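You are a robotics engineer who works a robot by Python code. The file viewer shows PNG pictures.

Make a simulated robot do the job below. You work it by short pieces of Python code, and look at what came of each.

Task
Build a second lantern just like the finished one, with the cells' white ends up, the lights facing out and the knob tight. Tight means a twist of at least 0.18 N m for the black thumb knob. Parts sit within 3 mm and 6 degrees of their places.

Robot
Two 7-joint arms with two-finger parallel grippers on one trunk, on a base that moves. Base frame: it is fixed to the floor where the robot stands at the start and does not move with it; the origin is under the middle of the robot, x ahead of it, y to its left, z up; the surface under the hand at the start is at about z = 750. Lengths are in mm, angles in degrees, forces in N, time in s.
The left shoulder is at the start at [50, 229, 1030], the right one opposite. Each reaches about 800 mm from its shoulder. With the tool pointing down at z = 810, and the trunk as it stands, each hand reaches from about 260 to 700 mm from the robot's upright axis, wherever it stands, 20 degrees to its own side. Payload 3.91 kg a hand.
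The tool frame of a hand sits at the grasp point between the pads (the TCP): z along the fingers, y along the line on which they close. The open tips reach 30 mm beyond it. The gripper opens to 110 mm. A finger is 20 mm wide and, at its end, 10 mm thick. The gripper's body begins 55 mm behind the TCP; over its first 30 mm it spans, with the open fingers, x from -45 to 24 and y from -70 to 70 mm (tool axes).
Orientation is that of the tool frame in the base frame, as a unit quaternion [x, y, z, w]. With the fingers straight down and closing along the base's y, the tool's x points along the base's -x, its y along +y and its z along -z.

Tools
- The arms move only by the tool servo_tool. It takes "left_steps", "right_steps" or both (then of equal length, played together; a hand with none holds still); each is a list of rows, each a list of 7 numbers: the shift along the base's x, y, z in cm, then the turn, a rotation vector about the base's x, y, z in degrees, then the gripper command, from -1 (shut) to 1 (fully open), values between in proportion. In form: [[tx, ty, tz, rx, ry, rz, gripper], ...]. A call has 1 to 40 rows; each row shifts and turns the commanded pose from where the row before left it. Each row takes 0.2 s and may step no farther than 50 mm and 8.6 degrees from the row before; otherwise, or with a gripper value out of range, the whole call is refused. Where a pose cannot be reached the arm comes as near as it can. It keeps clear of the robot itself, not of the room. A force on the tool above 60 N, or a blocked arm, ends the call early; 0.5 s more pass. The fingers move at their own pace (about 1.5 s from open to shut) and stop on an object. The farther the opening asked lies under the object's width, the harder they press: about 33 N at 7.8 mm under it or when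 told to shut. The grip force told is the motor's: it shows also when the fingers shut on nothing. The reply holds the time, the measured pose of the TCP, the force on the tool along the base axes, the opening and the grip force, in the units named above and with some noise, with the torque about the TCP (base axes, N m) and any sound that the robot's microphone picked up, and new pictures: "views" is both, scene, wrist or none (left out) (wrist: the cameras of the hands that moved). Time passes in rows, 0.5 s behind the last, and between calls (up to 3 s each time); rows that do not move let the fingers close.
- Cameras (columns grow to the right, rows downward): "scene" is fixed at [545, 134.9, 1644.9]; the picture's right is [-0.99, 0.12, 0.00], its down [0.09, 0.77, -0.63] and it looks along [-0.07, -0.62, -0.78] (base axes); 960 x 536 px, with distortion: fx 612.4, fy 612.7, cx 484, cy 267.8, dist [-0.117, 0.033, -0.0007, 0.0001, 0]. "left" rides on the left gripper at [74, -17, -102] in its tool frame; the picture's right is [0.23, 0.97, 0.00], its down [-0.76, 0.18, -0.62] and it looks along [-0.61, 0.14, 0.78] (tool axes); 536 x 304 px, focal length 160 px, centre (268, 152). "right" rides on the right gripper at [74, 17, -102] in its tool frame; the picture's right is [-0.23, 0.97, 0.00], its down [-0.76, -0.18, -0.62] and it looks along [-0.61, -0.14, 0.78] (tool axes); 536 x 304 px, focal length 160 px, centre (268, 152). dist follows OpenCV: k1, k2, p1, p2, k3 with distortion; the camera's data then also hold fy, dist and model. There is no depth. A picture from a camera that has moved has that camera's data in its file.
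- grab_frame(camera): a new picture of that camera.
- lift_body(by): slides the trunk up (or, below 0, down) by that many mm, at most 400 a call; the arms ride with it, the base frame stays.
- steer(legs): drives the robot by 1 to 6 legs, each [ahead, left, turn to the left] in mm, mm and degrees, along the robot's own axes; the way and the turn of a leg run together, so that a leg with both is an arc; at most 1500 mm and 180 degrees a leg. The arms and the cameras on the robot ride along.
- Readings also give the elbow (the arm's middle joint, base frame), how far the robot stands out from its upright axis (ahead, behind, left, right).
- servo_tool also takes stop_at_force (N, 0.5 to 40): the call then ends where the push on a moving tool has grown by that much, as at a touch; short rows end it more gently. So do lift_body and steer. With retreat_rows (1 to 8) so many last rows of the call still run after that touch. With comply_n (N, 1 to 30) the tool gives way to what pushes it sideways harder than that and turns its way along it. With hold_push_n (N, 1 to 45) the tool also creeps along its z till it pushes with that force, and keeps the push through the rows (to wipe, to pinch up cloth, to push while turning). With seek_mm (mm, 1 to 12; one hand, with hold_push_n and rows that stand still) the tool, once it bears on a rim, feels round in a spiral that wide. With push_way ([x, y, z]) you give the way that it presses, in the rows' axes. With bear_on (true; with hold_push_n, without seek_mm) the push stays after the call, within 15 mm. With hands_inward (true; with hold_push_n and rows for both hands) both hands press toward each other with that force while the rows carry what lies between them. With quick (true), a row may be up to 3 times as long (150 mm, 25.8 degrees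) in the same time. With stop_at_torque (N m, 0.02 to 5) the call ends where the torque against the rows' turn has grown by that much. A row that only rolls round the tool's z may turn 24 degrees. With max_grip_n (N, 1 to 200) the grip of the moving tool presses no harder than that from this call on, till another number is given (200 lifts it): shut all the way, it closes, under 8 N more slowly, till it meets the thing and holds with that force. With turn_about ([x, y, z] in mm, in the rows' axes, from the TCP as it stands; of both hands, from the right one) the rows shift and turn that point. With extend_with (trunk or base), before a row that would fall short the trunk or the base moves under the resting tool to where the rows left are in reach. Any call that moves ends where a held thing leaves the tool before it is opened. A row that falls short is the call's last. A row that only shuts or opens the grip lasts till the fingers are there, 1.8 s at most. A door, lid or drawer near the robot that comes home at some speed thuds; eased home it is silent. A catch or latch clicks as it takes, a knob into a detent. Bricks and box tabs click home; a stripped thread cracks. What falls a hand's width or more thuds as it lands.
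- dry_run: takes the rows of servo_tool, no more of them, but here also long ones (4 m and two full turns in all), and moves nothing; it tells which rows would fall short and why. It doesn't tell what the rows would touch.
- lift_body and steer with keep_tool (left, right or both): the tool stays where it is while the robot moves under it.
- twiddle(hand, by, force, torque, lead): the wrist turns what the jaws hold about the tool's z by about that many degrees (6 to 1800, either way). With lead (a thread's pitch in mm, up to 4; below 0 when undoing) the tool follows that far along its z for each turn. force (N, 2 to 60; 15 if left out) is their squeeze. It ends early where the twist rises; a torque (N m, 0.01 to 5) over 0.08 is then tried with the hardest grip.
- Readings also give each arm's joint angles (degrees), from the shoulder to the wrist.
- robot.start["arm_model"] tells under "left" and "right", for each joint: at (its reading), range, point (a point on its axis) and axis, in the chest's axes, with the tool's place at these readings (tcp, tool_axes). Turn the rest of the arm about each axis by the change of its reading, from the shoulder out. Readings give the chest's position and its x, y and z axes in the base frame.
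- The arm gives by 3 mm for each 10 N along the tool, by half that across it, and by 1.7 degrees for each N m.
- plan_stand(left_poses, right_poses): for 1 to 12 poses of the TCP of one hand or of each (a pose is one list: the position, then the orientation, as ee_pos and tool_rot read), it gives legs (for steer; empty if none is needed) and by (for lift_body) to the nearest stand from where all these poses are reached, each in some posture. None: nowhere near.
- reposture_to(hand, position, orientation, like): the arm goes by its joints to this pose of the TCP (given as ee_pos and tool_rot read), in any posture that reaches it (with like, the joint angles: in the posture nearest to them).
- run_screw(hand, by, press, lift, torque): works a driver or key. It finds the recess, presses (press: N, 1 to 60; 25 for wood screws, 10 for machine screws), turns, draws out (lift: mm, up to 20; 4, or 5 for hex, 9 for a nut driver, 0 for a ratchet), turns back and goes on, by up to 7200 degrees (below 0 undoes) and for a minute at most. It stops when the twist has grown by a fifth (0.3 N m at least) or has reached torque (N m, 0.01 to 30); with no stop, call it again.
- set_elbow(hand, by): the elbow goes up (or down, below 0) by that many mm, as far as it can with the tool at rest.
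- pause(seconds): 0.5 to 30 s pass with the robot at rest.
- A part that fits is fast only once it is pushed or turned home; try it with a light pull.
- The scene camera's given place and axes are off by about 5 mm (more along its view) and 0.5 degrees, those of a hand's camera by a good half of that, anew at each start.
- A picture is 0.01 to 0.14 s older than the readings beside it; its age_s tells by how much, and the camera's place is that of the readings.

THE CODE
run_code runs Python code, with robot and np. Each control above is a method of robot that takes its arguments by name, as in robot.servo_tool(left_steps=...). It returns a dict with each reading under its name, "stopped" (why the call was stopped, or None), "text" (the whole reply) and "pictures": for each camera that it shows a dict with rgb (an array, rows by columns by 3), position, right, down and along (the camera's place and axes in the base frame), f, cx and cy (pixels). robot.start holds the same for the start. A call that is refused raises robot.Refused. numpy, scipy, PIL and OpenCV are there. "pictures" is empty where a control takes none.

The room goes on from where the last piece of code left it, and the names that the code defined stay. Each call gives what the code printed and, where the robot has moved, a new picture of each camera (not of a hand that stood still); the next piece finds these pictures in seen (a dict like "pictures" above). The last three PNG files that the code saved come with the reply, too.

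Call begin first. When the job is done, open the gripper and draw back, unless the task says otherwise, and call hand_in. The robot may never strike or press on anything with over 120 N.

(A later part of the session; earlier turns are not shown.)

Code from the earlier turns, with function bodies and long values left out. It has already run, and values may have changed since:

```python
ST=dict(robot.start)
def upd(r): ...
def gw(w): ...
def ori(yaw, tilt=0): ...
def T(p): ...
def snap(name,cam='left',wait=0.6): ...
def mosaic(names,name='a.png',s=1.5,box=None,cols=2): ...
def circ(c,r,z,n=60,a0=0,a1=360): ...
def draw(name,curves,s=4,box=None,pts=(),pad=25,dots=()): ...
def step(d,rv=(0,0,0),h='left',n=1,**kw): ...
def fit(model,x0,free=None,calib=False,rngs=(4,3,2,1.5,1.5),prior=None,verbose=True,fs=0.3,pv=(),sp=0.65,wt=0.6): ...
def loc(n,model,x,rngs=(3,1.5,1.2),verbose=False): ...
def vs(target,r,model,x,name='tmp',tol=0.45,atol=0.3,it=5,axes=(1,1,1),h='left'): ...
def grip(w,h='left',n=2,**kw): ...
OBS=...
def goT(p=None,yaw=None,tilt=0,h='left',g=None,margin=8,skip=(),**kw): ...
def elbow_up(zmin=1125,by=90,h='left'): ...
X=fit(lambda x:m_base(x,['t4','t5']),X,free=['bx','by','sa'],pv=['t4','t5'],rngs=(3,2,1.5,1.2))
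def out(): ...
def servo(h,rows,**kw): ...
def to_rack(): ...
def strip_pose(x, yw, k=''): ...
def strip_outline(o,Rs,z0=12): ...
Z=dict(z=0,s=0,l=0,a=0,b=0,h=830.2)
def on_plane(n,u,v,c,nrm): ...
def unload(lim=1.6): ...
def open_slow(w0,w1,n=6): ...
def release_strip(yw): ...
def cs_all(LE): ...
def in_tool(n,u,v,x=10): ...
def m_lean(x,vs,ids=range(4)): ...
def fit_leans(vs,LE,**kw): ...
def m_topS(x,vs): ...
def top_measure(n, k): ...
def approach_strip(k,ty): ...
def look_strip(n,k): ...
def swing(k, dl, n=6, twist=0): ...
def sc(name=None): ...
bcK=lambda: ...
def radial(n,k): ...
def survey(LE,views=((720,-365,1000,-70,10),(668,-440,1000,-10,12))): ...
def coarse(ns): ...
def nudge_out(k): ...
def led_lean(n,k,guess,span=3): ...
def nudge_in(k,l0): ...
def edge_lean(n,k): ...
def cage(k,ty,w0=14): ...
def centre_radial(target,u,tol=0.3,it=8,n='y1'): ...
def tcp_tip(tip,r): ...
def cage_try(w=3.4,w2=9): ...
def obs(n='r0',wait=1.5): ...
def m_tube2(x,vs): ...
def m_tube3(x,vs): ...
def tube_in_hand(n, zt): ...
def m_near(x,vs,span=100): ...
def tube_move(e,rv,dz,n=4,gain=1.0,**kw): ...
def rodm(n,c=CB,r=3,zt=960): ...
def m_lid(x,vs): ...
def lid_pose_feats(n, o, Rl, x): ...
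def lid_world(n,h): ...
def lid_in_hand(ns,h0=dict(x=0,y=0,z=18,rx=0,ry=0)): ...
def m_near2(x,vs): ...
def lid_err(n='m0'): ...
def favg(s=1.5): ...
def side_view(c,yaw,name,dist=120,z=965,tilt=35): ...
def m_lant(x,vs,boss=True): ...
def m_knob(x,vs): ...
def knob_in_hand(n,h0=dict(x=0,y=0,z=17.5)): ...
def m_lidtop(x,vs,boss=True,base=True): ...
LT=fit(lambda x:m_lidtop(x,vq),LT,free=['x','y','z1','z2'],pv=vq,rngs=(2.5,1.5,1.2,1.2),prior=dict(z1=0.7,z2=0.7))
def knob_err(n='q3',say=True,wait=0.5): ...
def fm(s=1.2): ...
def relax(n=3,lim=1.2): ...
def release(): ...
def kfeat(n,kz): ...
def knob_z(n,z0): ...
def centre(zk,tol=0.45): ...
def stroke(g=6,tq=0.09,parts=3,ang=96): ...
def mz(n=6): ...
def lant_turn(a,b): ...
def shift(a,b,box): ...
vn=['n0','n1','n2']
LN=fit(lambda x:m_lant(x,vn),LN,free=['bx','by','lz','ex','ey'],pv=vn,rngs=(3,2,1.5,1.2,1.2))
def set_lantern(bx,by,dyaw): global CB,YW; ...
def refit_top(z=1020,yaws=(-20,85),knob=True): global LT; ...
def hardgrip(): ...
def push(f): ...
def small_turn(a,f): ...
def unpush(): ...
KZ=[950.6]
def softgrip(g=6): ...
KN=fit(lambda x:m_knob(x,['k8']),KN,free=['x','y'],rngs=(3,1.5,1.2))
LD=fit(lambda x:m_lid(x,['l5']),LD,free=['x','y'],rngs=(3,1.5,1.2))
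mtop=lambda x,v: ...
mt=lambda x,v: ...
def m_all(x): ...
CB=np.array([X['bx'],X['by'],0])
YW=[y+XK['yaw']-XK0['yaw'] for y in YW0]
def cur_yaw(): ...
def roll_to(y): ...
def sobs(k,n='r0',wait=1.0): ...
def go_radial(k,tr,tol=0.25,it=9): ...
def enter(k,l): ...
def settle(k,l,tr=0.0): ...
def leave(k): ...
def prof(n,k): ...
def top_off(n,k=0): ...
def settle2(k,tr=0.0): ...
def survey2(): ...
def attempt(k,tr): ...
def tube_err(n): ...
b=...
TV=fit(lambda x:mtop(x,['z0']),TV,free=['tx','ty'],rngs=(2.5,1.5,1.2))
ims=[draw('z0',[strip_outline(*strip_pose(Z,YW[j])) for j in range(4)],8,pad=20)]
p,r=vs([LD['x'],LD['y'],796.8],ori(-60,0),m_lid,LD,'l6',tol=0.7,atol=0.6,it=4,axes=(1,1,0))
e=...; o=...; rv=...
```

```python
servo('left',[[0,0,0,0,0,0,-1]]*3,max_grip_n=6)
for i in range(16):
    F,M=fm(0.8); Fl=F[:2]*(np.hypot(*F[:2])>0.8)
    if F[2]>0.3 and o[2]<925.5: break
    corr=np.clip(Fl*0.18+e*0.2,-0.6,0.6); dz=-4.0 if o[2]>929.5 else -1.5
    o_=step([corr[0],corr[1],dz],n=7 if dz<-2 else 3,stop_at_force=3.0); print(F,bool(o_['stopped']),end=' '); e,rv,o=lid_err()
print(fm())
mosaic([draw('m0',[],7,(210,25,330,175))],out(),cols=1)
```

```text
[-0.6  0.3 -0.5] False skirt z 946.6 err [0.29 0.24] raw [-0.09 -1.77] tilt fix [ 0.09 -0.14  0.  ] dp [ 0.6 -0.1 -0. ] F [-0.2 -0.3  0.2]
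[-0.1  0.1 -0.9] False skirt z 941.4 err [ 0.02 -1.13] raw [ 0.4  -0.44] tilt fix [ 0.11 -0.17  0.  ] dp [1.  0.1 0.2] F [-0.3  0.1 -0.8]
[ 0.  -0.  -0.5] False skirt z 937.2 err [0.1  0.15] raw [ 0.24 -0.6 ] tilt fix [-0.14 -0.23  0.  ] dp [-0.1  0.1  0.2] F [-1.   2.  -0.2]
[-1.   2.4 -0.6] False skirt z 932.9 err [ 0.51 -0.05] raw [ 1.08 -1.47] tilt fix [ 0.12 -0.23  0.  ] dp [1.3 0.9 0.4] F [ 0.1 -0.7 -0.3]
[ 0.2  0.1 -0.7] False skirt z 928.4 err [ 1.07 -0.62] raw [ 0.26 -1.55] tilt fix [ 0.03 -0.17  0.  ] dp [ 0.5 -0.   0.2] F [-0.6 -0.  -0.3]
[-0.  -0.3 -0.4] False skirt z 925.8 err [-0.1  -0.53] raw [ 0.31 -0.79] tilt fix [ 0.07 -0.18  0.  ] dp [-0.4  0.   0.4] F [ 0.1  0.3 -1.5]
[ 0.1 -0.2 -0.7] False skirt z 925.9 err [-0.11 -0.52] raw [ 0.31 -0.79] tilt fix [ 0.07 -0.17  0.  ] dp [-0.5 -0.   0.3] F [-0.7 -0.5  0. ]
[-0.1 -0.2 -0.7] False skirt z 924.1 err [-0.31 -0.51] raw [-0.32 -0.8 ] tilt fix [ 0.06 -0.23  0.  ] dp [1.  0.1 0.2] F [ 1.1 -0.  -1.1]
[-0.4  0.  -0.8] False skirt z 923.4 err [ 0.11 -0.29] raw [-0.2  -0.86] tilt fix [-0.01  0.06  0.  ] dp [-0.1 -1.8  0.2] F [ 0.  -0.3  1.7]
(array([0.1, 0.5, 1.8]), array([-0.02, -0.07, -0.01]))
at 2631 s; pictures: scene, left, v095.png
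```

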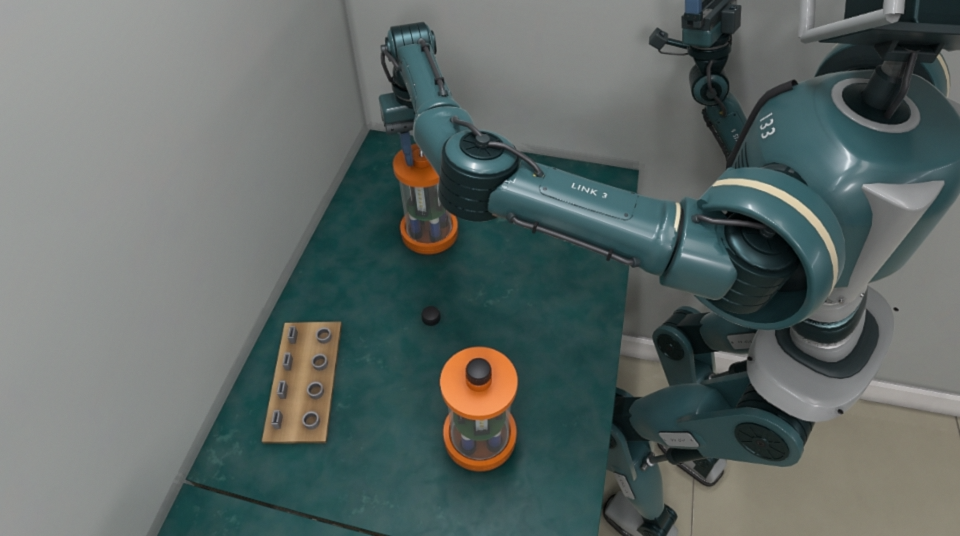

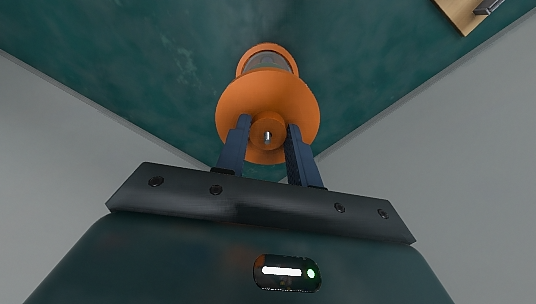

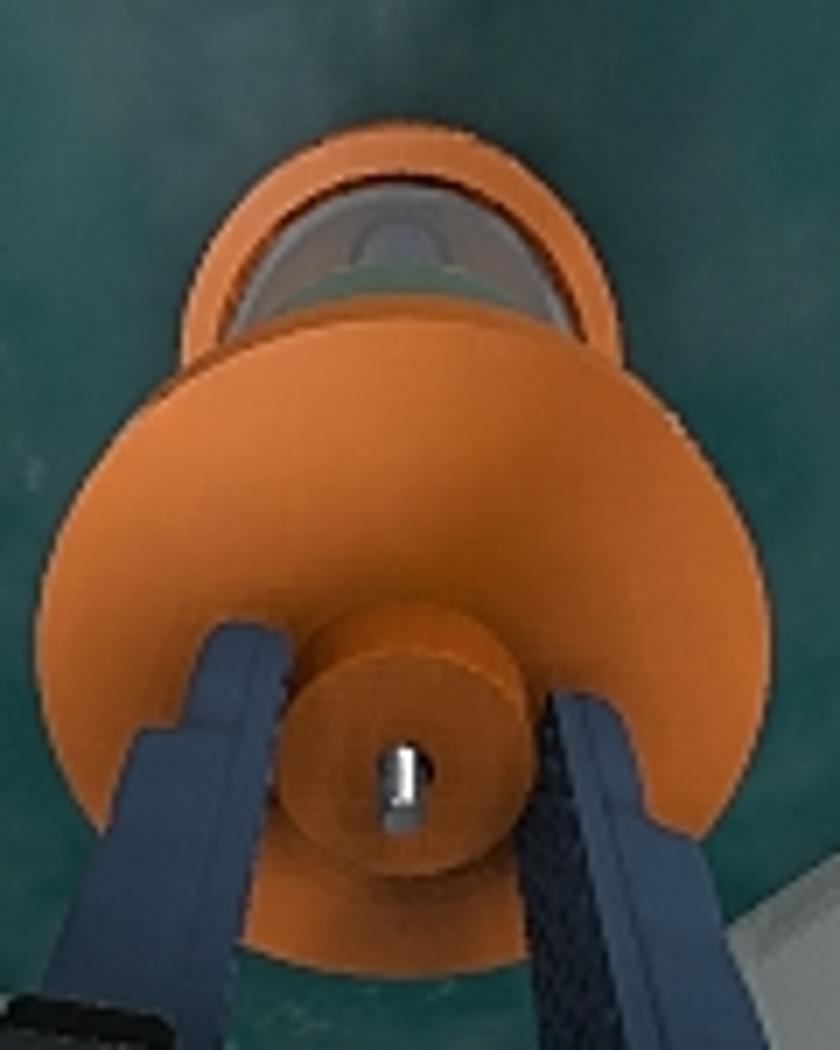

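```python
grip(0,n=4,max_grip_n=2); grip(60,n=10); step([0,0,45],n=6); grip(100,n=4,max_grip_n=200)
OBS['tube']=(CB[0],CB[1],51,937); OBS['boss']=(CB[0],CB[1],17,951)
def side_check():
    global LN
    goT([690,-400,1030],-45,10,g=gw(100),say=False)
    side_view(CB,-45,'n0',dist=90,z=985,tilt=22); side_view(CB,-68,'n1',dist=110,z=920,tilt=35); side_view(CB,-24,'n2',dist=110,z=920,tilt=35); elbow_up(1150,50)
    LN=dict(bx=CB[0],by=CB[1],bz=773.5,z0=751.9,ex=0,ey=0,lz=921.8,h1=12.8,r=49.8)
    for n in vn: fit(lambda x:m_lant(x,[n]),LN,free=[],pv=[n],sp=2.5,rngs=(3,1.5,1.2),verbose=False)
    LN=fit(lambda x:m_lant(x,vn),LN,free=['lz','ex','ey'],pv=vn,sp=2.5,rngs=(1.5,1.2))
    mosaic([draw(n,[strip_outline(*strip_pose(Z,YW[k])) for k in range(4)],8,pad=14) for n in vn],out(),cols=3)
side_check()
goT([660,-330,1000],0,10,g=gw(50)); goT([KN['x'],KN['y'],815],10,0,g=gw(50))
p,r=vs([KN['x'],KN['y'],812],ori(10,0),m_knob,KN,'k4',tol=0.8,atol=0.3,it=4,axes=(1,1,0))
step([0,0,788-p[2]],n=5,stop_at_force=3); assert not ST['stopped']
for i in range(10):
    snap('k5'); pp,r=loc('k5',lambda x:m_knob(x,['k5']),KN); KH,F=knob_in_hand('k5',dict(x=0,y=0,z=pp[2]-752-KN['h']))
    if abs(KH['x'])<0.25 and abs(KH['y'])<0.8 and 785<pp[2]<787: break
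    d=r.apply([KH['x'],KH['y'],0]); step([d[0]*0.8,d[1]*0.8,1.3 if pp[2]<786 else -1.3],n=2)
print(pp); grip(38,n=3); grip(0,n=8,max_grip_n=12); step([0,0,20],n=5); snap('k7'); KH,F=knob_in_hand('k7',KH)
```

```text
left T [ 749.16 -450.09  969.6 ] yaw -60.0 tilt -0.1 roll 0.3 F [ 0.98 -0.08  2.1 ] M [-0.02 -0.04  0.  ] w 33.4 gf 4.2 el [ 586. -197. 1169.] q [ 96.  27. -98.  59.  97. -88.   2.] 
left T [ 748.85 -450.41  969.1 ] yaw -60.0 tilt -0.1 roll 0.3 F [-0.98 -0.24 -0.2 ] M [-0.03 -0.01  0.05] w 60.6 gf 0.1 el [ 588. -193. 1166.] q [ 96.  27. -98.  59.  97. -88.   2.] 
left T [ 747.37 -450.71 1013.4 ] yaw -60.0 tilt -0.1 roll 0.2 F [ 0.5   0.07 -1.1 ] M [ 0.02  0.03 -0.02] w 100.3 gf 0.1 el [ 586. -198. 1183.] q [100.  26. -96.  58.  98. -93.   1.] 
left T [ 687.23 -386.69  984.9 ] yaw -45.0 tilt 21.9 roll 0.2 F [-0.43 -0.58 -0.1 ] M [-0.    0.01  0.02] w 100.3 gf 0.2 el [ 569.  -46. 1168.] q [100.  55. -98. 106.  82. -71.  38.] 
left T [ 706.47 -347.85  920.8 ] yaw -68.3 tilt 35.3 roll -0.2 F [0.34 0.23 0.8 ] M [-0.02  0.03  0.02] w 100.3 gf 0.2 el [ 535.   21. 1127.] q [ 88.  68. -98. 106.  87. -45.  -1.] 
left T [ 649.49 -407.22  921.  ] yaw -23.9 tilt 35.0 roll -0.0 F [-0.66 -0.23  0.1 ] M [ 0.04  0.   -0.01] w 100.3 gf 0.0 el [ 574.  -67. 1121.] q [ 86.  51. -98. 120.  47. -75.  82.] 
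  elbow [ 574.  -67. 1121.] -> [ 580.  -81. 1175.]
n 371 mad 0.11 lz=921.36(0.53) ex=0.66(0.37) ey=-0.01(0.34)
dp {'n0': [1.1, 0.2, 0.4], 'n1': [0.2, 1.9, 0.4], 'n2': [0.5, 0.3, 1.0]}
left T [ 659.86 -327.3  1001.8 ] yaw -0.2 tilt 10.0 roll 0.1 F [-0.08 -0.67  0.2 ] M [0.02 0.01 0.02] w 49.7 gf 0.2 el [ 558.  -36. 1205.] q [ 112.   56. -109.  109.   92.  -84.   81.] 
left T [ 688.96 -264.56  813.9 ] yaw 10.0 tilt -0.2 roll -0.0 F [-0.87 -0.84 -0.2 ] M [0.01 0.03 0.01] w 49.7 gf 0.1 el [ 563.  -26. 1135.] q [  92.   59. -118.   95.   89.  -64.   76.] 
  vs [ 1.08  5.24 -0.  ] [ 0.14 -0.04 -0.09] dp [ 0.95 -0.12  0.67]
  vs [-0.21 -0.87 -0.  ] [ 0.07 -0.07  0.  ] dp [ 0.63 -0.63  0.35]
  vs [-0.22 -0.73 -0.  ] [ 0.07 -0.07  0.01] dp [ 0.63 -0.77  0.43]
n 53 mad 0.14 x=0.24(0.30) y=-1.12(0.17) z=19.32(0.56)
n 53 mad 0.14 x=1.09(0.29) y=-0.18(0.17) z=18.10(0.55)
n 54 mad 0.18 x=0.17(0.29) y=-0.15(0.18) z=19.26(0.53)
[ 690.71 -260.    786.95]
left T [ 690.6  -258.37  785.4 ] yaw 10.0 tilt -0.1 roll -0.0 F [-0.03 -0.22  1.  ] M [ 0.02  0.02 -0.05] w 37.5 gf 0.0 el [ 565.  -32. 1126.] q [  88.   58. -118.   92.   88.  -61.   75.] 
left T [ 690.6  -258.37  785.4 ] yaw 10.0 tilt -0.1 roll -0.0 F [ 0.69  0.14 -0.3 ] M [-0.02  0.    0.01] w 30.9 gf 9.4 el [ 565.  -32. 1126.] q [  88.   58. -118.   92.   88.  -61.   75.] 
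n 53 mad 0.20 x=-0.02(0.31) y=-0.07(0.20) z=19.50(0.53)
at 2661 s; pictures: scene, left, v096.png
```

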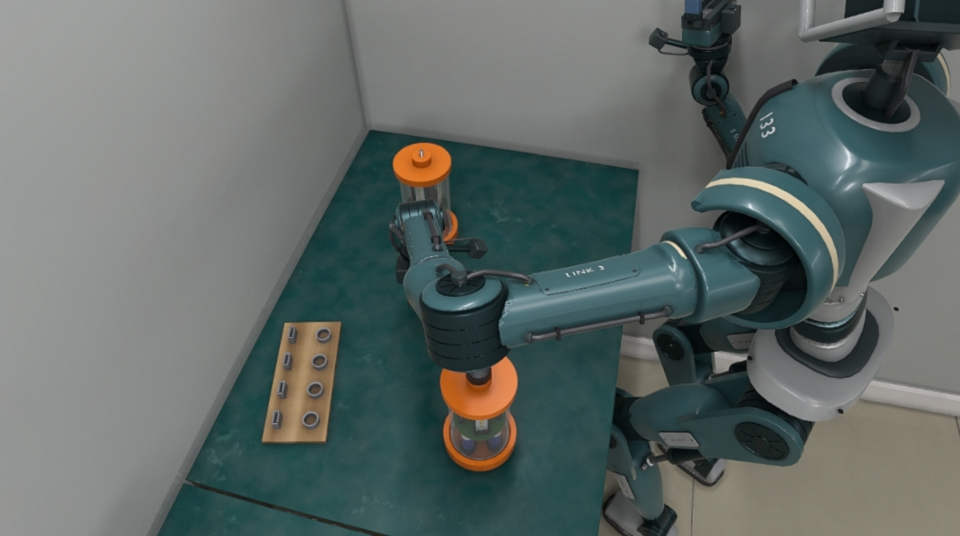

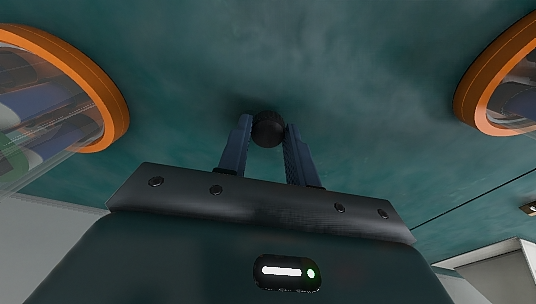

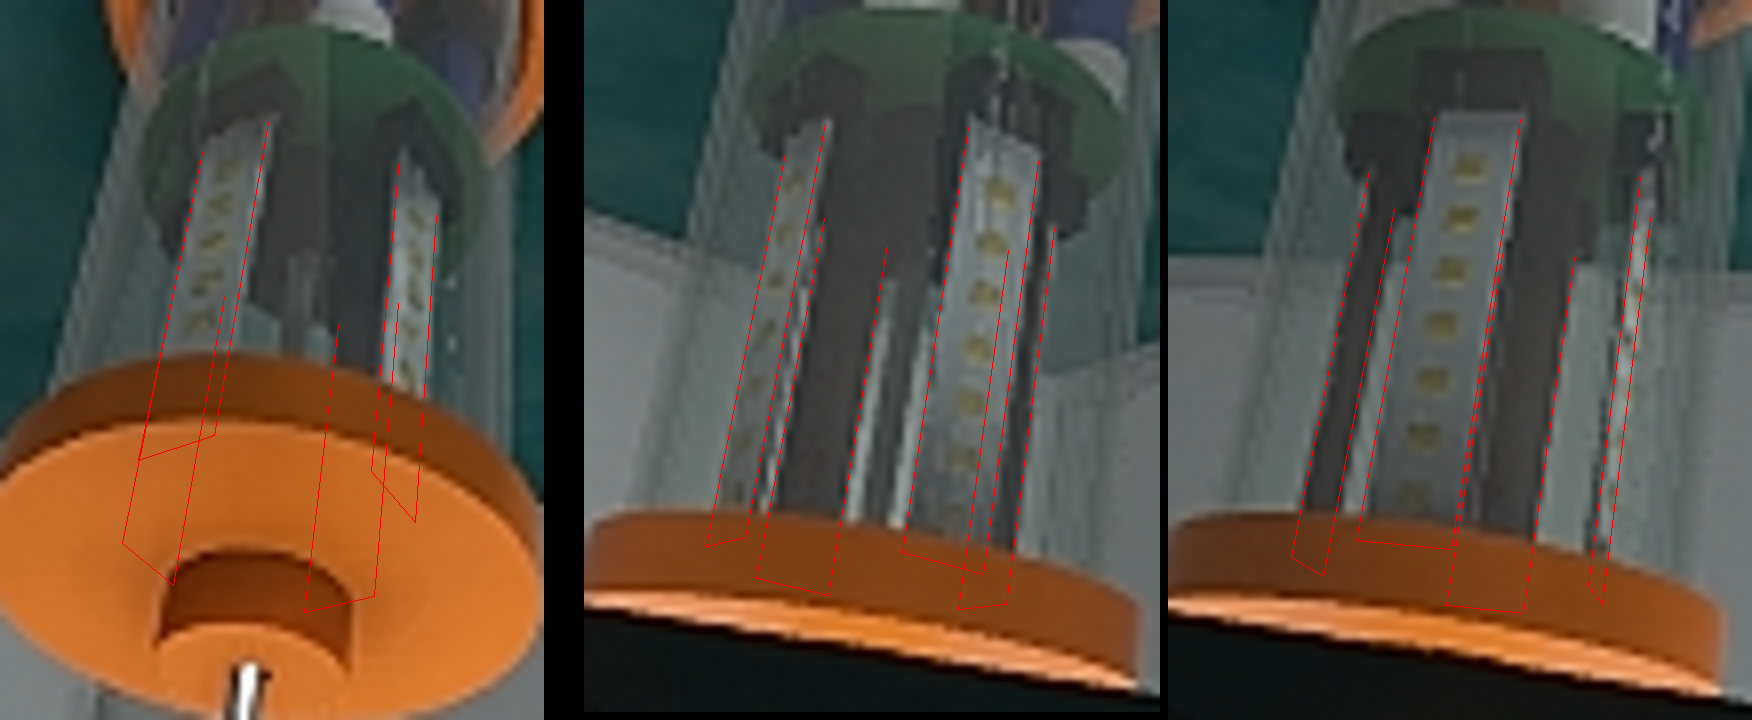

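```python
goT([690,-265,1040],10,0); goT([CB[0],CB[1],1040],-40,0); snap('q0'); goT([CB[0],CB[1],1040],20,0); snap('q1'); goT([CB[0],CB[1],1040],85,0); snap('q2'); elbow_up(1190,50)
vq=['q0','q1','q2']; LT.update(x=CB[0],y=CB[1])
LT=fit(lambda x:m_lidtop(x,vq),LT,free=['x','y'],pv=vq,rngs=(2.5,1.5,1.2,1.2)); print(LT['x']-CB[0],LT['y']-CB[1])
mosaic([draw(n,[circ(CB,3,960,20),circ((LT['x'],LT['y']),3.7,LT['z2'],20)],24,pad=6) for n in vq],out(),cols=3)
e,rv,b=knob_err(); step([e[0],e[1],975-b[2]],rv*(np.linalg.norm(rv)>0.2),n=6); e,rv,b=knob_err()
for i in range(10):
    step([e[0]*0.75,e[1]*0.75,-3 if b[2]>968 else (1.3 if b[2]<965 else -1.3)],n=3); e,rv,b=knob_err()
    if np.linalg.norm(e)<0.5 and b[2]<967.5: break
```

```text
left T [ 689.94 -262.83 1040.4 ] yaw 10.0 tilt -0.1 roll -0.1 F [ 0.83 -0.56 -0.5 ] M [ 0.01 -0.01  0.02] w 30.9 gf 10.3 el [ 538.   -4. 1201.] q [ 116.   62. -107.   97.  103.  -95.   74.] 
left T [ 745.48 -453.18 1040.8 ] yaw -40.0 tilt 0.1 roll 0.1 F [ 0.36 -0.72 -0.8 ] M [-0.05 -0.02  0.02] w 30.9 gf 10.0 el [ 577. -207. 1212.] q [ 106.   24. -103.   56.  106.  -93.   20.] 
left T [ 751.63 -450.49 1036.7 ] yaw 19.8 tilt -0.1 roll 0.0 F [0.47 0.48 0.1 ] M [-0.01 -0.    0.01] w 30.9 gf 9.9 el [ 582. -204. 1210.] q [ 106.   24. -105.   55.  106.  -92.   78.] 
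left T [ 750.14 -450.17 1041.2 ] yaw 85.4 tilt -0.2 roll 0.1 F [0.03 0.22 0.3 ] M [0. 0. 0.] w 30.9 gf 10.0 el [ 575. -202. 1223.] q [ 108.   24. -110.   55.  111.  -90.  144.] 
n 486 mad 0.16 x=749.37(0.15) y=-451.29(0.16)
dp {'q0': [0.1, -0.1, -0.3], 'q1': [1.0, 0.9, -0.5], 'q2': [0.2, 0.2, -0.3]}
0.4049764940325531 -0.3518303725343799
yaw 85 bottom z 1007.0 err [-0.95  0.01] tilt fix [-0.04 -0.1 ] F [-0.4 -0.1 -0.7]
yaw 85 bottom z 975.3 err [ 0.77 -0.91] tilt fix [-0.05 -0.08] F [-0.5 -0.7  0.1]
yaw 85 bottom z 972.9 err [ 0.81 -0.75] tilt fix [-0.01 -0.05] F [-0.7  0.6  0.2]
yaw 85 bottom z 970.7 err [-0.   -0.14] tilt fix [-0.01 -0.01] F [ 0.2 -0.3  0.6]
yaw 85 bottom z 967.2 err [-0.69 -0.09] tilt fix [-0.  0.] F [-0.3 -0.4 -1.1]
yaw 85 bottom z 965.9 err [0.27 0.08] tilt fix [0.02 0.01] F [ 0.1 -0.6 -0.5]
at 2680 s; pictures: scene, left, v097.png
```

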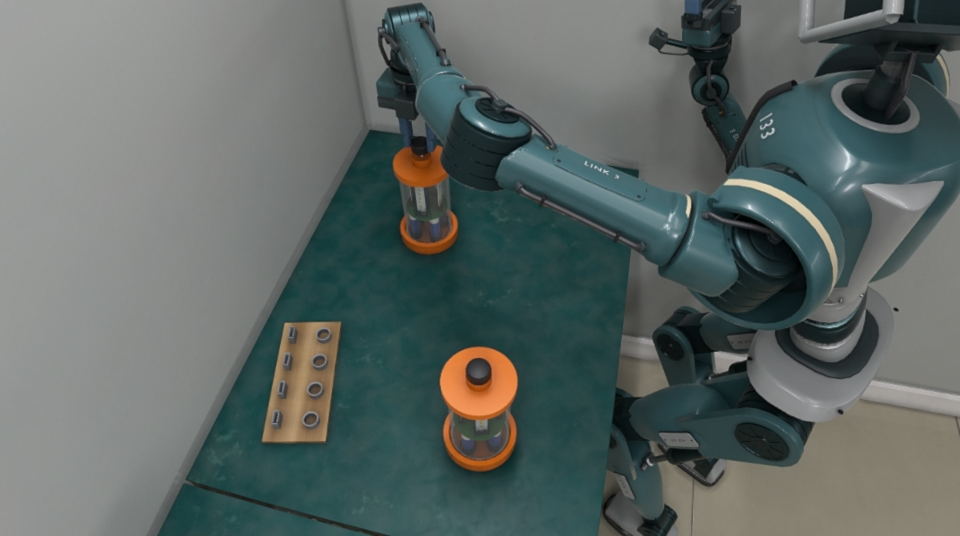

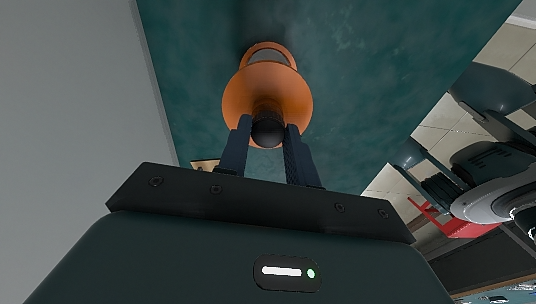

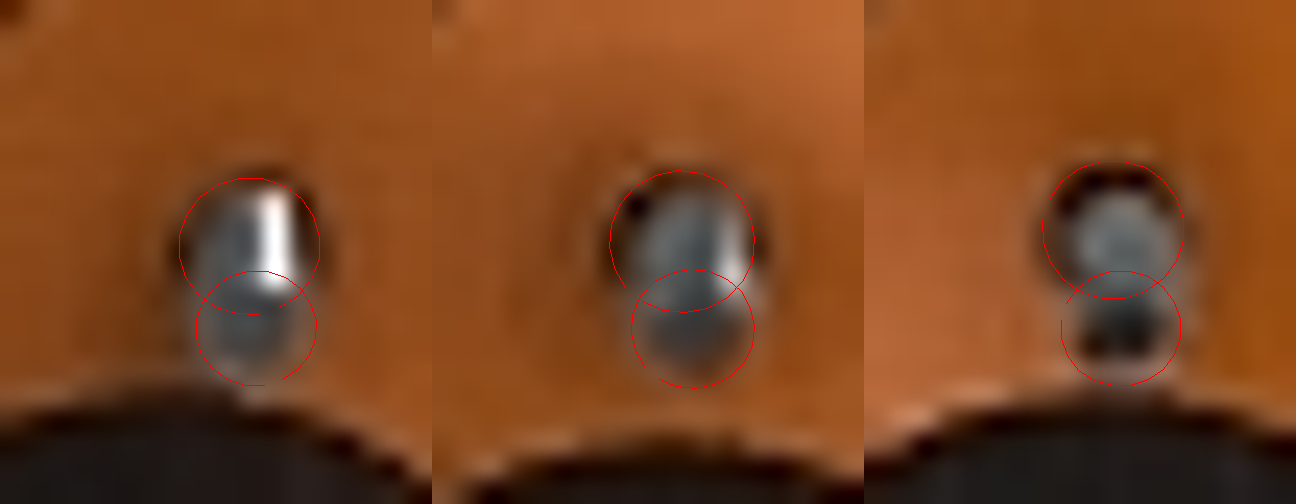

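```python
snap('SR','scene',wait=0)
def basemove():
    snap('S6','scene',wait=0); ring=shift('SR','S6',(402,238,456,256)); cell=shift('SR','S6',(428,218,442,238)); st=shift('SR','S6',(404,188,428,214))
    return 'ring %s turn %.1f strips %s'%(np.round(ring,2),np.degrees((cell-ring)[0]/0.56/21),np.round(st-ring,2))
o_=step([0.1,0,958.3-b[2]],n=15,stop_at_force=5); print(o_['stopped']); e,rv,b=knob_err(); print(fm(),basemove())
assert b[2]<959.5
servo('left',[[0,0,0,0,0,0,-1]]*3,max_grip_n=7)
for i in range(5):
    F,M=fm(0.8)
    if F[2]>1.5: break
    step([np.clip(F[0]*0.12,-0.4,0.4),np.clip(F[1]*0.12,-0.4,0.4),-1.1],n=3); e,rv,b=knob_err()
TURN=0
for i in range(6):
    F,M=fm(0.8); dz=-0.15-np.clip((2.2-F[2])*0.2,-0.4,0.5)
    step([np.clip(F[0]*0.12,-0.45,0.45),np.clip(F[1]*0.12,-0.45,0.45),dz],[0,0,-48],n=10); TURN+=48; print(F,M[2],basemove())
e,rv,b=knob_err(); print(fm())
```

```text
None
yaw 85 bottom z 958.0 err [0.07 0.44] tilt fix [ 0.04 -0.06] F [-2.2  0.1 -0.3]
(array([-0.1,  0.3, -0.4]), array([ 0.01, -0.02,  0.02])) ring [0.01 0.03] turn -0.0 strips [0.   0.06]
yaw 85 bottom z 958.0 err [0.05 0.4 ] tilt fix [ 0.06 -0.03] F [ 0.2  0.2 -0.2]
yaw 85 bottom z 956.8 err [0.26 0.27] tilt fix [-0.05 -0.12] F [0.7 0.  0.1]
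yaw 85 bottom z 956.8 err [0.27 0.26] tilt fix [-0.04 -0.09] F [ 0.9 -0.8  3. ]
[0.7 0.1 2.4] 0.0 ring [0.07 0.04] turn -0.1 strips [-0.08 -0.05]
[-1.7  0.1  4.4] 0.03 ring [0.05 0.04] turn -0.2 strips [-0.08 -0.04]
[-2.3 -0.1  2.2] 0.01 ring [0.01 0.07] turn -0.4 strips [-0.07  0.04]
[-3.4  1.3  4.2] 0.0 ring [0.04 0.07] turn -0.4 strips [-0.09  0.06]
[-1.   2.2  2.5] 0.01 ring [0.04 0.01] turn -0.4 strips [-0.07  0.09]
[-0.6  2.6  0.2] 0.04 ring [-0.06 -0.  ] turn -0.0 strips [0.02 0.09]
yaw 157 bottom z 955.2 err [0.56 0.06] tilt fix [0.06 0.27] F [ 1.9 -0.2  2.3]
(array([0.6, 0.3, 2.6]), array([-0.01,  0.02, -0.02]))
at 2712 s; pictures: scene, left
```

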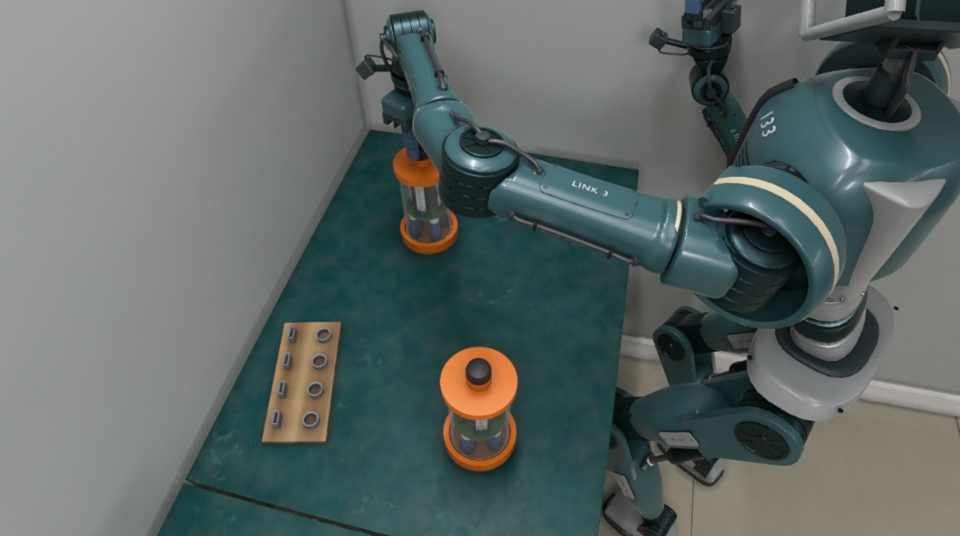

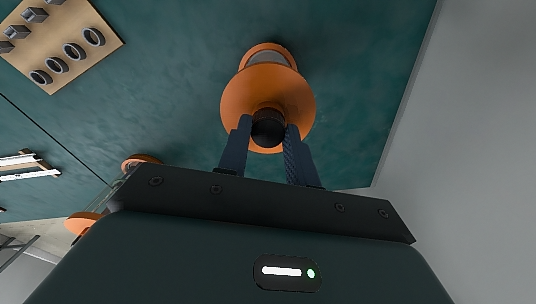

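```python
def back():
    release(); elbow_up(1178,35); step([0,0,0],[0,0,85-cur_yaw()],n=18); e,rv,b=knob_err(say=False); KZ.append(knob_z('q3',KZ[-1]-0.8)); print('turned',TURN,'knob bottom',np.round(KZ,2),basemove())
def soft_stroke():
    global TURN
    centre(KZ[-1],tol=0.4); softgrip(5)
    for i in range(6):
        F,M=fm(0.8); dz=-0.15-np.clip((1.5-F[2])*0.2,-0.4,0.5)
        step([np.clip(F[0]*0.12,-0.45,0.45),np.clip(F[1]*0.12,-0.45,0.45),dz],[0,0,-48],n=10); TURN+=48; print('  ',F,M[2],basemove())
KZ=[954.3]; back()
for s in range(2):
    soft_stroke(); back()
mosaic([draw(n,[],9,(390,165,470,255)) for n in ('SR','S6')],out(),cols=2)
```

```text
elbow [ 590. -195. 1167.] -> [ 580. -202. 1216.]
turned 288 knob bottom [954.3  953.33] ring [-0.05 -0.04] turn -0.1 strips [-0.    0.12]
  centred [-0.39  0.  ] z 954.4 tilt [ 0.2  -0.09] in 0
   [-1.7  0.3  0.1] -0.03 ring [-0.07 -0.04] turn 0.0 strips [-0.    0.03]
   [ 0.6 -0.4  2.8] 0.05 ring [-0.01 -0.02] turn -0.6 strips [-0.11  0.1 ]
   [-2.4 -0.5  0. ] 0.02 ring [-0.01  0.01] turn -0.7 strips [-0.11  0.07]
   [-2.6  0.7  0.3] 0.02 ring [-0.01  0.05] turn -0.7 strips [-0.14 -0.06]
   [-0.6  0.5 -0.2] 0.01 ring [-0.03 -0.01] turn -0.7 strips [-0.09  0.08]
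   [-0.3  2.8  0.8] 0.03 ring [-0.07 -0.03] turn -0.7 strips [-0.12 -0.01]
turned 576 knob bottom [954.3  953.33 952.48] ring [-0.08 -0.05] turn -0.6 strips [-0.08  0.02]
  centred [ 0.23 -0.35] z 953.8 tilt [-0.05 -0.06] in 6
   [ 0.3 -0.3 -0. ] 0.02 ring [-0.06 -0.02] turn -0.9 strips [-0.13  0.08]
   [-0.7  2.4  2.4] 0.0 ring [-0.14 -0.04] turn -0.6 strips [-0.06  0.09]
   [ 0.1  0.3 -0.1] -0.03 ring [-0.11 -0.06] turn -0.6 strips [-0.09  0.12]
   [-0.4  0.6  0.1] -0.05 ring [-0.08 -0.02] turn -0.8 strips [-0.12  0.08]
   [0.4 0.1 2.4] -0.03 ring [-0.14 -0.04] turn -0.7 strips [-0.08  0.  ]
   [-0.1  0.1  0.1] -0.01 ring [-0.09 -0.07] turn -0.6 strips [-0.12  0.04]
turned 864 knob bottom [954.3  953.33 952.48 951.73] ring [-0.13 -0.08] turn -0.7 strips [-0.07  0.16]
at 2794 s; pictures: scene, left, v098.png
```

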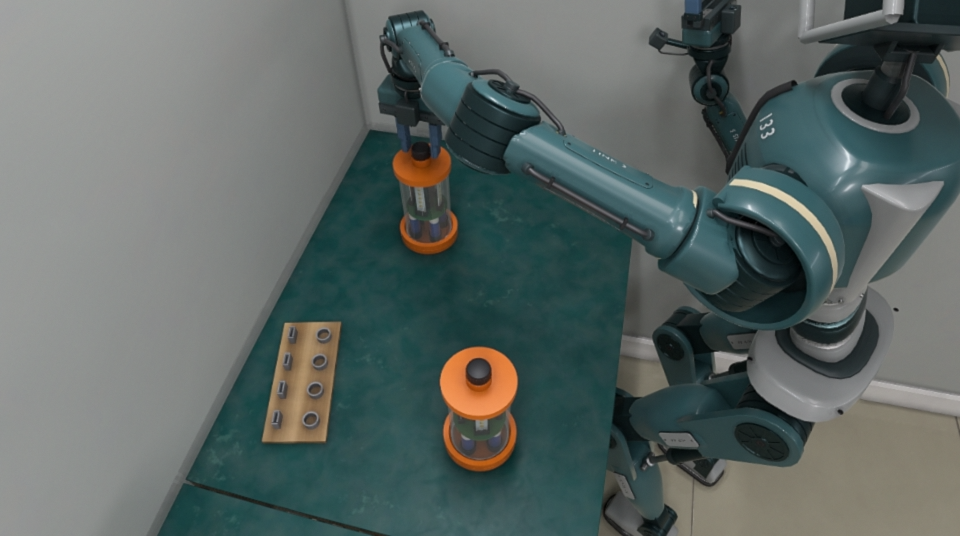

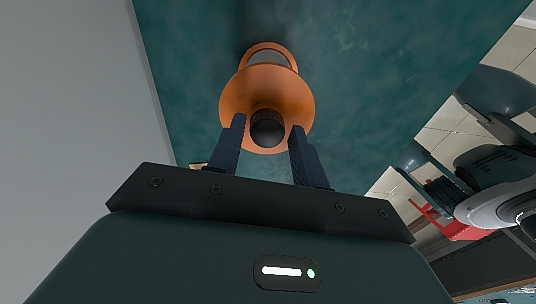

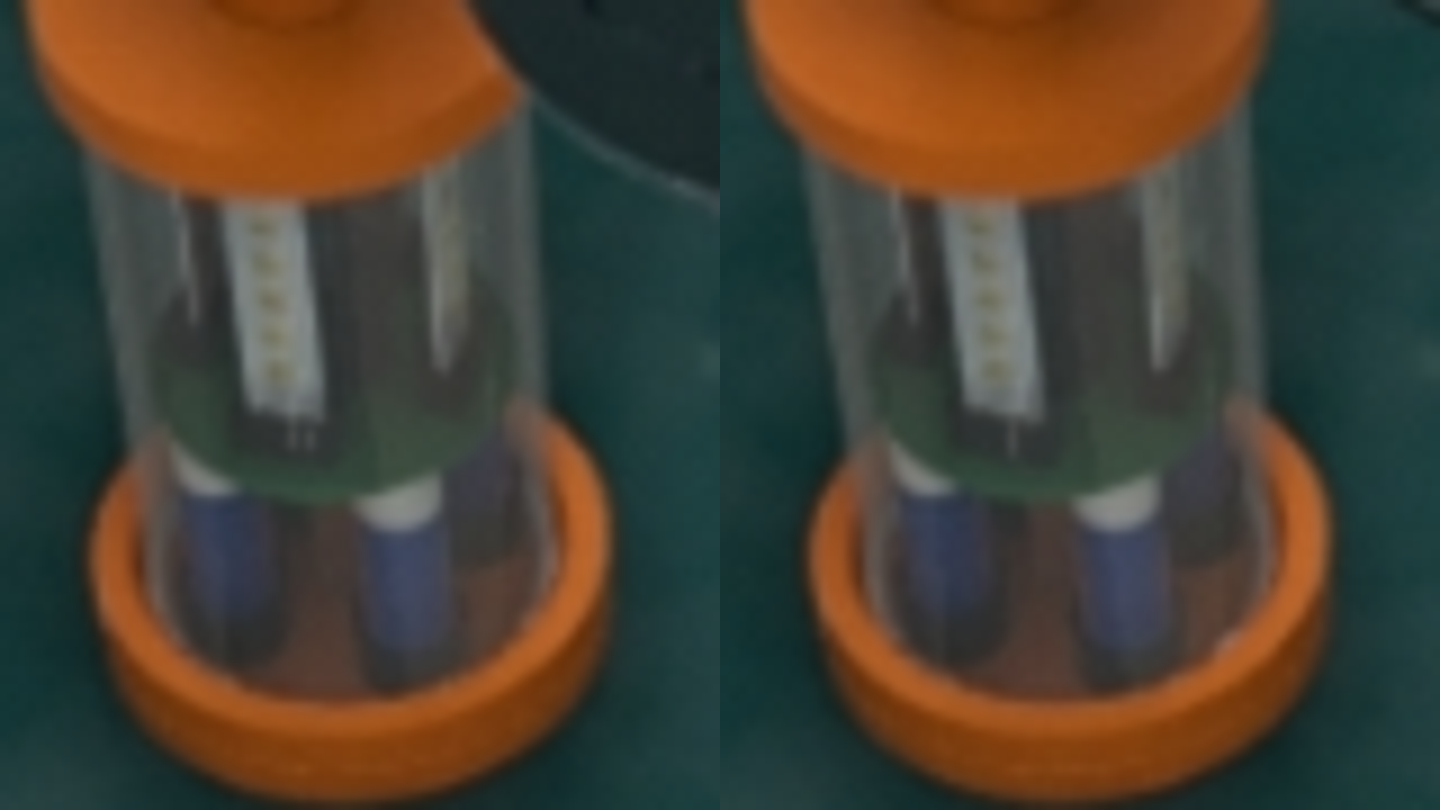

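```python
centre(KZ[-1],tol=0.4); softgrip(5)
for i in range(4):
    F,M=fm(0.8); dz=-0.15-np.clip((1.5-F[2])*0.2,-0.4,0.5)
    step([np.clip(F[0]*0.12,-0.45,0.45),np.clip(F[1]*0.12,-0.45,0.45),dz],[0,0,-48],n=10); TURN+=48; print('  ',F,M[2],ST['left_moment'][2],basemove())
back()
centre(KZ[-1]+1.2,tol=0.4); hardgrip(); push(12); print(basemove())
def push_turn(a):
    global TURN
    F=T(ST['left_mean force']); dz=-np.clip((12-F[2])*0.2,-0.4,0.5)-a/360; Fl=F[:2]*(np.hypot(*F[:2])>1.5)
    o_=step([*np.clip(Fl*0.1,-0.45,0.45),dz],[0,0,-a],n=max(4,int(a/3))); TURN+=a; m0=ST['left_moment'][2]
    e,rv,b=knob_err(say=False); print(TURN,'Mz',m0,ST['left_moment'][2],'F',np.round(T(ST['left_mean force']),1),'z %.1f'%b[2],basemove(),o_['stopped']); return m0,b[2]
for i in range(12):
    m0,z=push_turn(24)
    if m0>0.075 or z<949: break
```

```text
centred [0.19 0.62] z 953.0 tilt [0.06 0.06] in 6
   [ 0.1 -0.1  0.2] 0.02 0.05 ring [-0.14 -0.07] turn -0.7 strips [-0.1   0.04]
   [-2.4 -0.8 -0.1] 0.0 -0.02 ring [-0.16  0.  ] turn -1.0 strips [-0.26  0.08]
   [-1.2  1.8 -0. ] -0.06 0.06 ring [-0.17  0.06] turn -1.1 strips [-0.29  0.1 ]
   [-1.1  2.7  0.1] 0.04 0.02 ring [-0.14 -0.02] turn -1.3 strips [-0.28  0.13]
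turned 1056 knob bottom [954.3  953.33 952.48 951.73 951.01] ring [-0.24 -0.05] turn -1.1 strips [-0.25  0.17]
  centred [ 0.23 -0.3 ] z 953.3 tilt [-0.11  0.1 ] in 6
push [-0.4  0.  10.6] [0.08 0.17 0.  ]
ring [-0.22 -0.04] turn -1.1 strips [-0.25  0.04]
1080 Mz 0.04 0.02 F [-0.1  0.4 10.3] z 952.7 ring [-0.24 -0.03] turn -1.0 strips [-0.22  0.18] None
1104 Mz 0.05 0.01 F [-0.6  1.9 10.7] z 952.6 ring [-0.19 -0.01] turn -1.0 strips [-0.29  0.13] None
1128 Mz 0.05 0.07 F [ 0.9  0.5 10. ] z 952.6 ring [-0.24 -0.05] turn -1.0 strips [-0.21  0.18] None
1152 Mz 0.02 0.07 F [-1.1  3.4 10.4] z 952.5 ring [-0.19 -0.02] turn -1.1 strips [-0.3   0.12] None
1176 Mz -0.01 -0.02 F [-0.9  1.5 11.4] z 952.4 ring [-0.18 -0.01] turn -1.2 strips [-0.3   0.14] None
1200 Mz 0.0 0.03 F [-1.4  0.3 11.7] z 952.1 ring [-0.18 -0.01] turn -1.2 strips [-0.31  0.13] None
1224 Mz 0.08 0.01 F [-0.7  0.7 12.1] z 952.0 ring [-0.18 -0.02] turn -1.1 strips [-0.29  0.12] None
at 2870 s; pictures: scene, left
```

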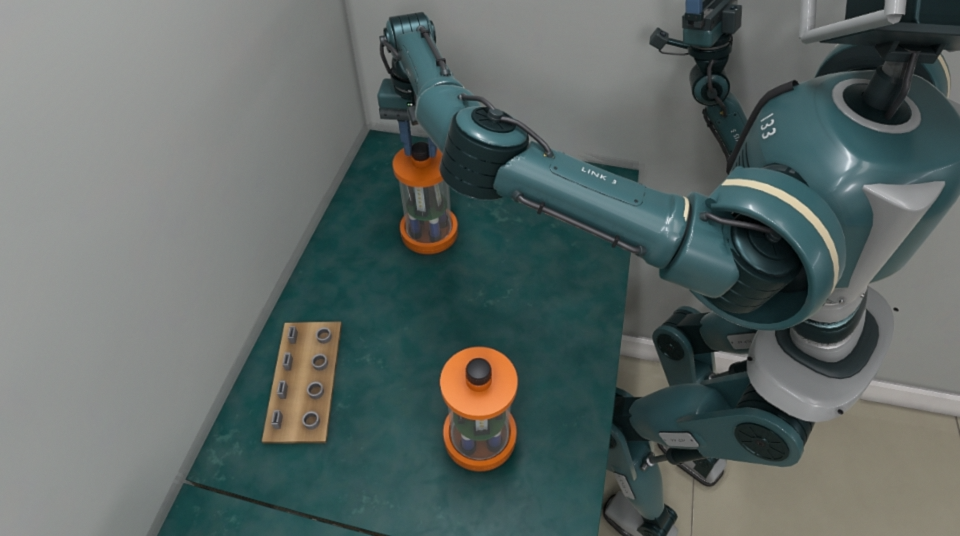

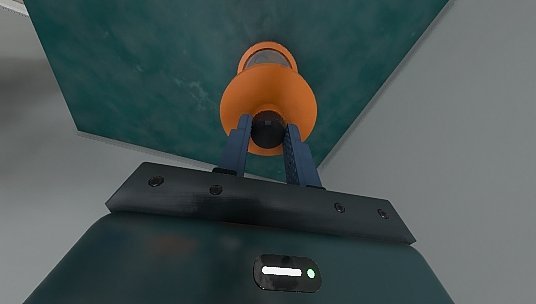

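```python
log=[0,0]
while cur_yaw()>-207:
    a=12 if max(log[-2:])<0.11 else 5
    m0,z=push_turn(a); log.append(m0)
    if z<949 or min(log[-2:])>=0.26: break
print(cur_yaw(),log)
```

```text
1236 Mz 0.01 0.0 F [-3.2  2.9  9.7] z 951.9 ring [-0.17 -0.03] turn -1.4 strips [-0.34  0.12] None
1248 Mz 0.01 0.04 F [ 0.   3.  12.1] z 951.9 ring [-0.16 -0.04] turn -1.3 strips [-0.33  0.14] None
1260 Mz 0.03 0.01 F [ 0.9  0.8 11.9] z 951.7 ring [-0.23 -0.05] turn -1.1 strips [-0.24  0.13] None
1272 Mz 0.02 0.03 F [ 1.5 -0.1  9.6] z 951.6 ring [-0.23 -0.07] turn -1.0 strips [-0.23  0.05] None
1284 Mz 0.03 0.01 F [ 2.  -0.5 11.4] z 951.6 ring [-0.24 -0.08] turn -0.9 strips [-0.22  0.17] None
1296 Mz 0.04 0.02 F [ 1.4  1.4 12.1] z 951.5 ring [-0.21 -0.02] turn -1.0 strips [-0.24  0.13] None
1308 Mz 0.06 0.02 F [ 1.6  0.9 11.7] z 951.3 ring [-0.23 -0.08] turn -0.9 strips [-0.22  0.17] None
1320 Mz 0.04 -0.04 F [ 1.7  0.5 11.5] z 951.2 ring [-0.21 -0.05] turn -1.1 strips [-0.25  0.04] None
1332 Mz 0.05 -0.02 F [ 1.8 -0.9  9.8] z 951.2 ring [-0.2  -0.06] turn -0.9 strips [-0.24  0.18] None
1344 Mz 0.06 0.01 F [ 1.4 -2.5  9.6] z 951.2 ring [-0.18 -0.07] turn -0.9 strips [-0.26  0.05] None
1356 Mz 0.02 0.06 F [-0.9  1.9 11.1] z 951.1 ring [-0.15 -0.03] turn -1.1 strips [-0.29  0.15] None
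-214.80414174036355 [0, 0, 0.01, 0.01, 0.03, 0.02, 0.03, 0.04, 0.06, 0.04, 0.05, 0.06, 0.02]
at 2888 s; pictures: scene, left
```

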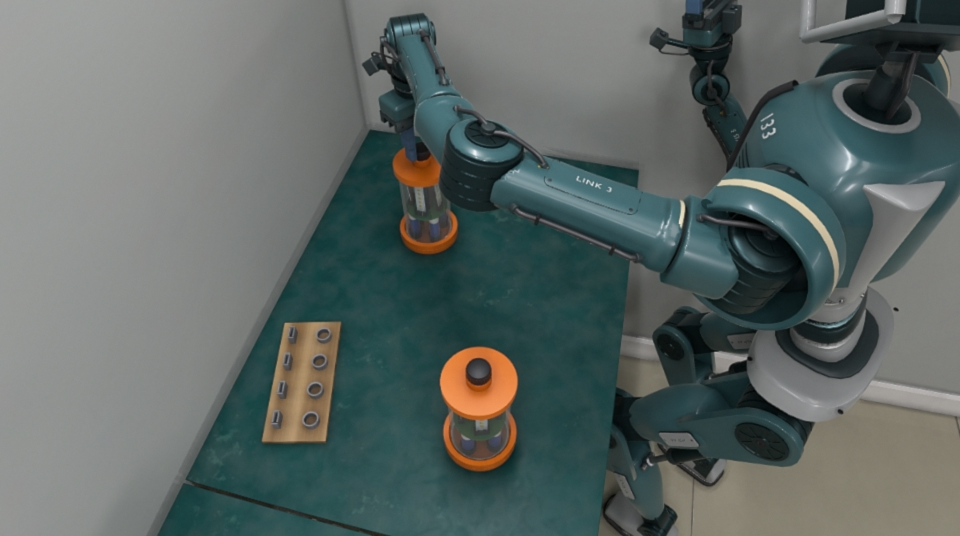

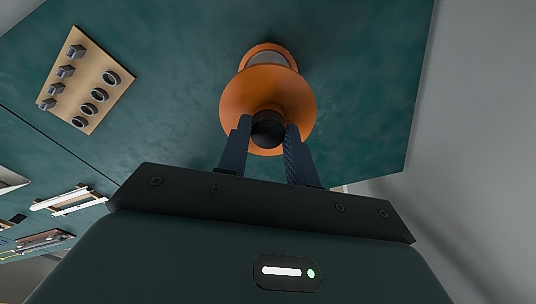

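```python
unpush(); back()
centre(KZ[-1]+1.4,tol=0.4); hardgrip(); push(12); print(basemove())
log=[0,0]
while cur_yaw()>-200:
    a=12 if max(log[-2:])<0.11 else 5
    m0,z=push_turn(a); log.append(m0)
    if z<949 or min(log[-2:])>=0.26: break
print(cur_yaw(),log)
```

```text
turned 1356 knob bottom [954.3  953.33 952.48 951.73 951.01 950.45] ring [-0.15 -0.08] turn -1.1 strips [-0.25  0.18]
  centred [-0.15  0.3 ] z 951.7 tilt [-0.01 -0.05] in 1
push [ 0.5  1.3 11.8] [0.05 0.11 0.02]
ring [-0.15 -0.04] turn -1.1 strips [-0.26  0.15]
1368 Mz 0.02 0.03 F [ 1.4 -0.9 11. ] z 951.9 ring [-0.16 -0.07] turn -0.9 strips [-0.25  0.07] None
1380 Mz 0.06 -0.05 F [ 0.3  1.4 12. ] z 951.7 ring [-0.12 -0.02] turn -1.0 strips [-0.31  0.01] None
1392 Mz 0.05 0.02 F [ 1.7 -1.5 11.2] z 951.4 ring [-0.15 -0.06] turn -0.9 strips [-0.25  0.08] None
1404 Mz 0.07 0.06 F [-0.9  1.1  9.7] z 951.4 ring [-0.14 -0.03] turn -1.0 strips [-0.28  0.15] None
1416 Mz 0.12 0.12 F [ 0.2  0.7 11.8] z 951.2 ring [-0.17 -0.04] turn -0.9 strips [-0.22  0.16] None
1421 Mz 0.13 0.15 F [ 1.1 -0.4 11.6] z 951.1 ring [-0.17 -0.07] turn -1.0 strips [-0.23  0.2 ] None
1426 Mz 0.21 0.12 F [-1.8 -0.9  9.3] z 950.9 ring [-0.12 -0.05] turn -0.9 strips [-0.31  0.05] None
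1431 Mz 0.15 0.16 F [0.  0.7 9.9] z 950.7 ring [-0.17 -0.05] turn -1.0 strips [-0.24  0.19] None
1436 Mz 0.22 0.15 F [-0.5  1.4 11.6] z 950.6 ring [-0.12 -0.04] turn -1.2 strips [-0.31  0.16] None
1441 Mz 0.22 0.18 F [ 0.1  1.6 11.8] z 950.5 ring [-0.18 -0.06] turn -0.9 strips [-0.24  0.22] None
1446 Mz 0.2 0.18 F [ 0.   0.4 11.8] z 950.4 ring [-0.16 -0.05] turn -1.2 strips [-0.27  0.08] None
1451 Mz 0.27 0.18 F [-0.3  3.  12. ] z 950.1 ring [-0.13 -0.04] turn -1.3 strips [-0.31  0.12] None
1456 Mz 0.25 0.17 F [ 0.6 -1.5  9.4] z 950.0 ring [-0.18 -0.07] turn -1.1 strips [-0.26  0.04] None
1461 Mz 0.3 0.22 F [-2.7  1.8 11.6] z 949.9 ring [-0.15 -0.04] turn -1.4 strips [-0.31  0.09] None
1466 Mz 0.3 0.24 F [0.5 0.  9.6] z 949.9 ring [-0.17 -0.08] turn -1.3 strips [-0.29  0.01] None
-24.281194911500826 [0, 0, 0.02, 0.06, 0.05, 0.07, 0.12, 0.13, 0.21, 0.15, 0.22, 0.22, 0.2, 0.27, 0.25, 0.3, 0.3]
at 2949 s; pictures: scene, left
```

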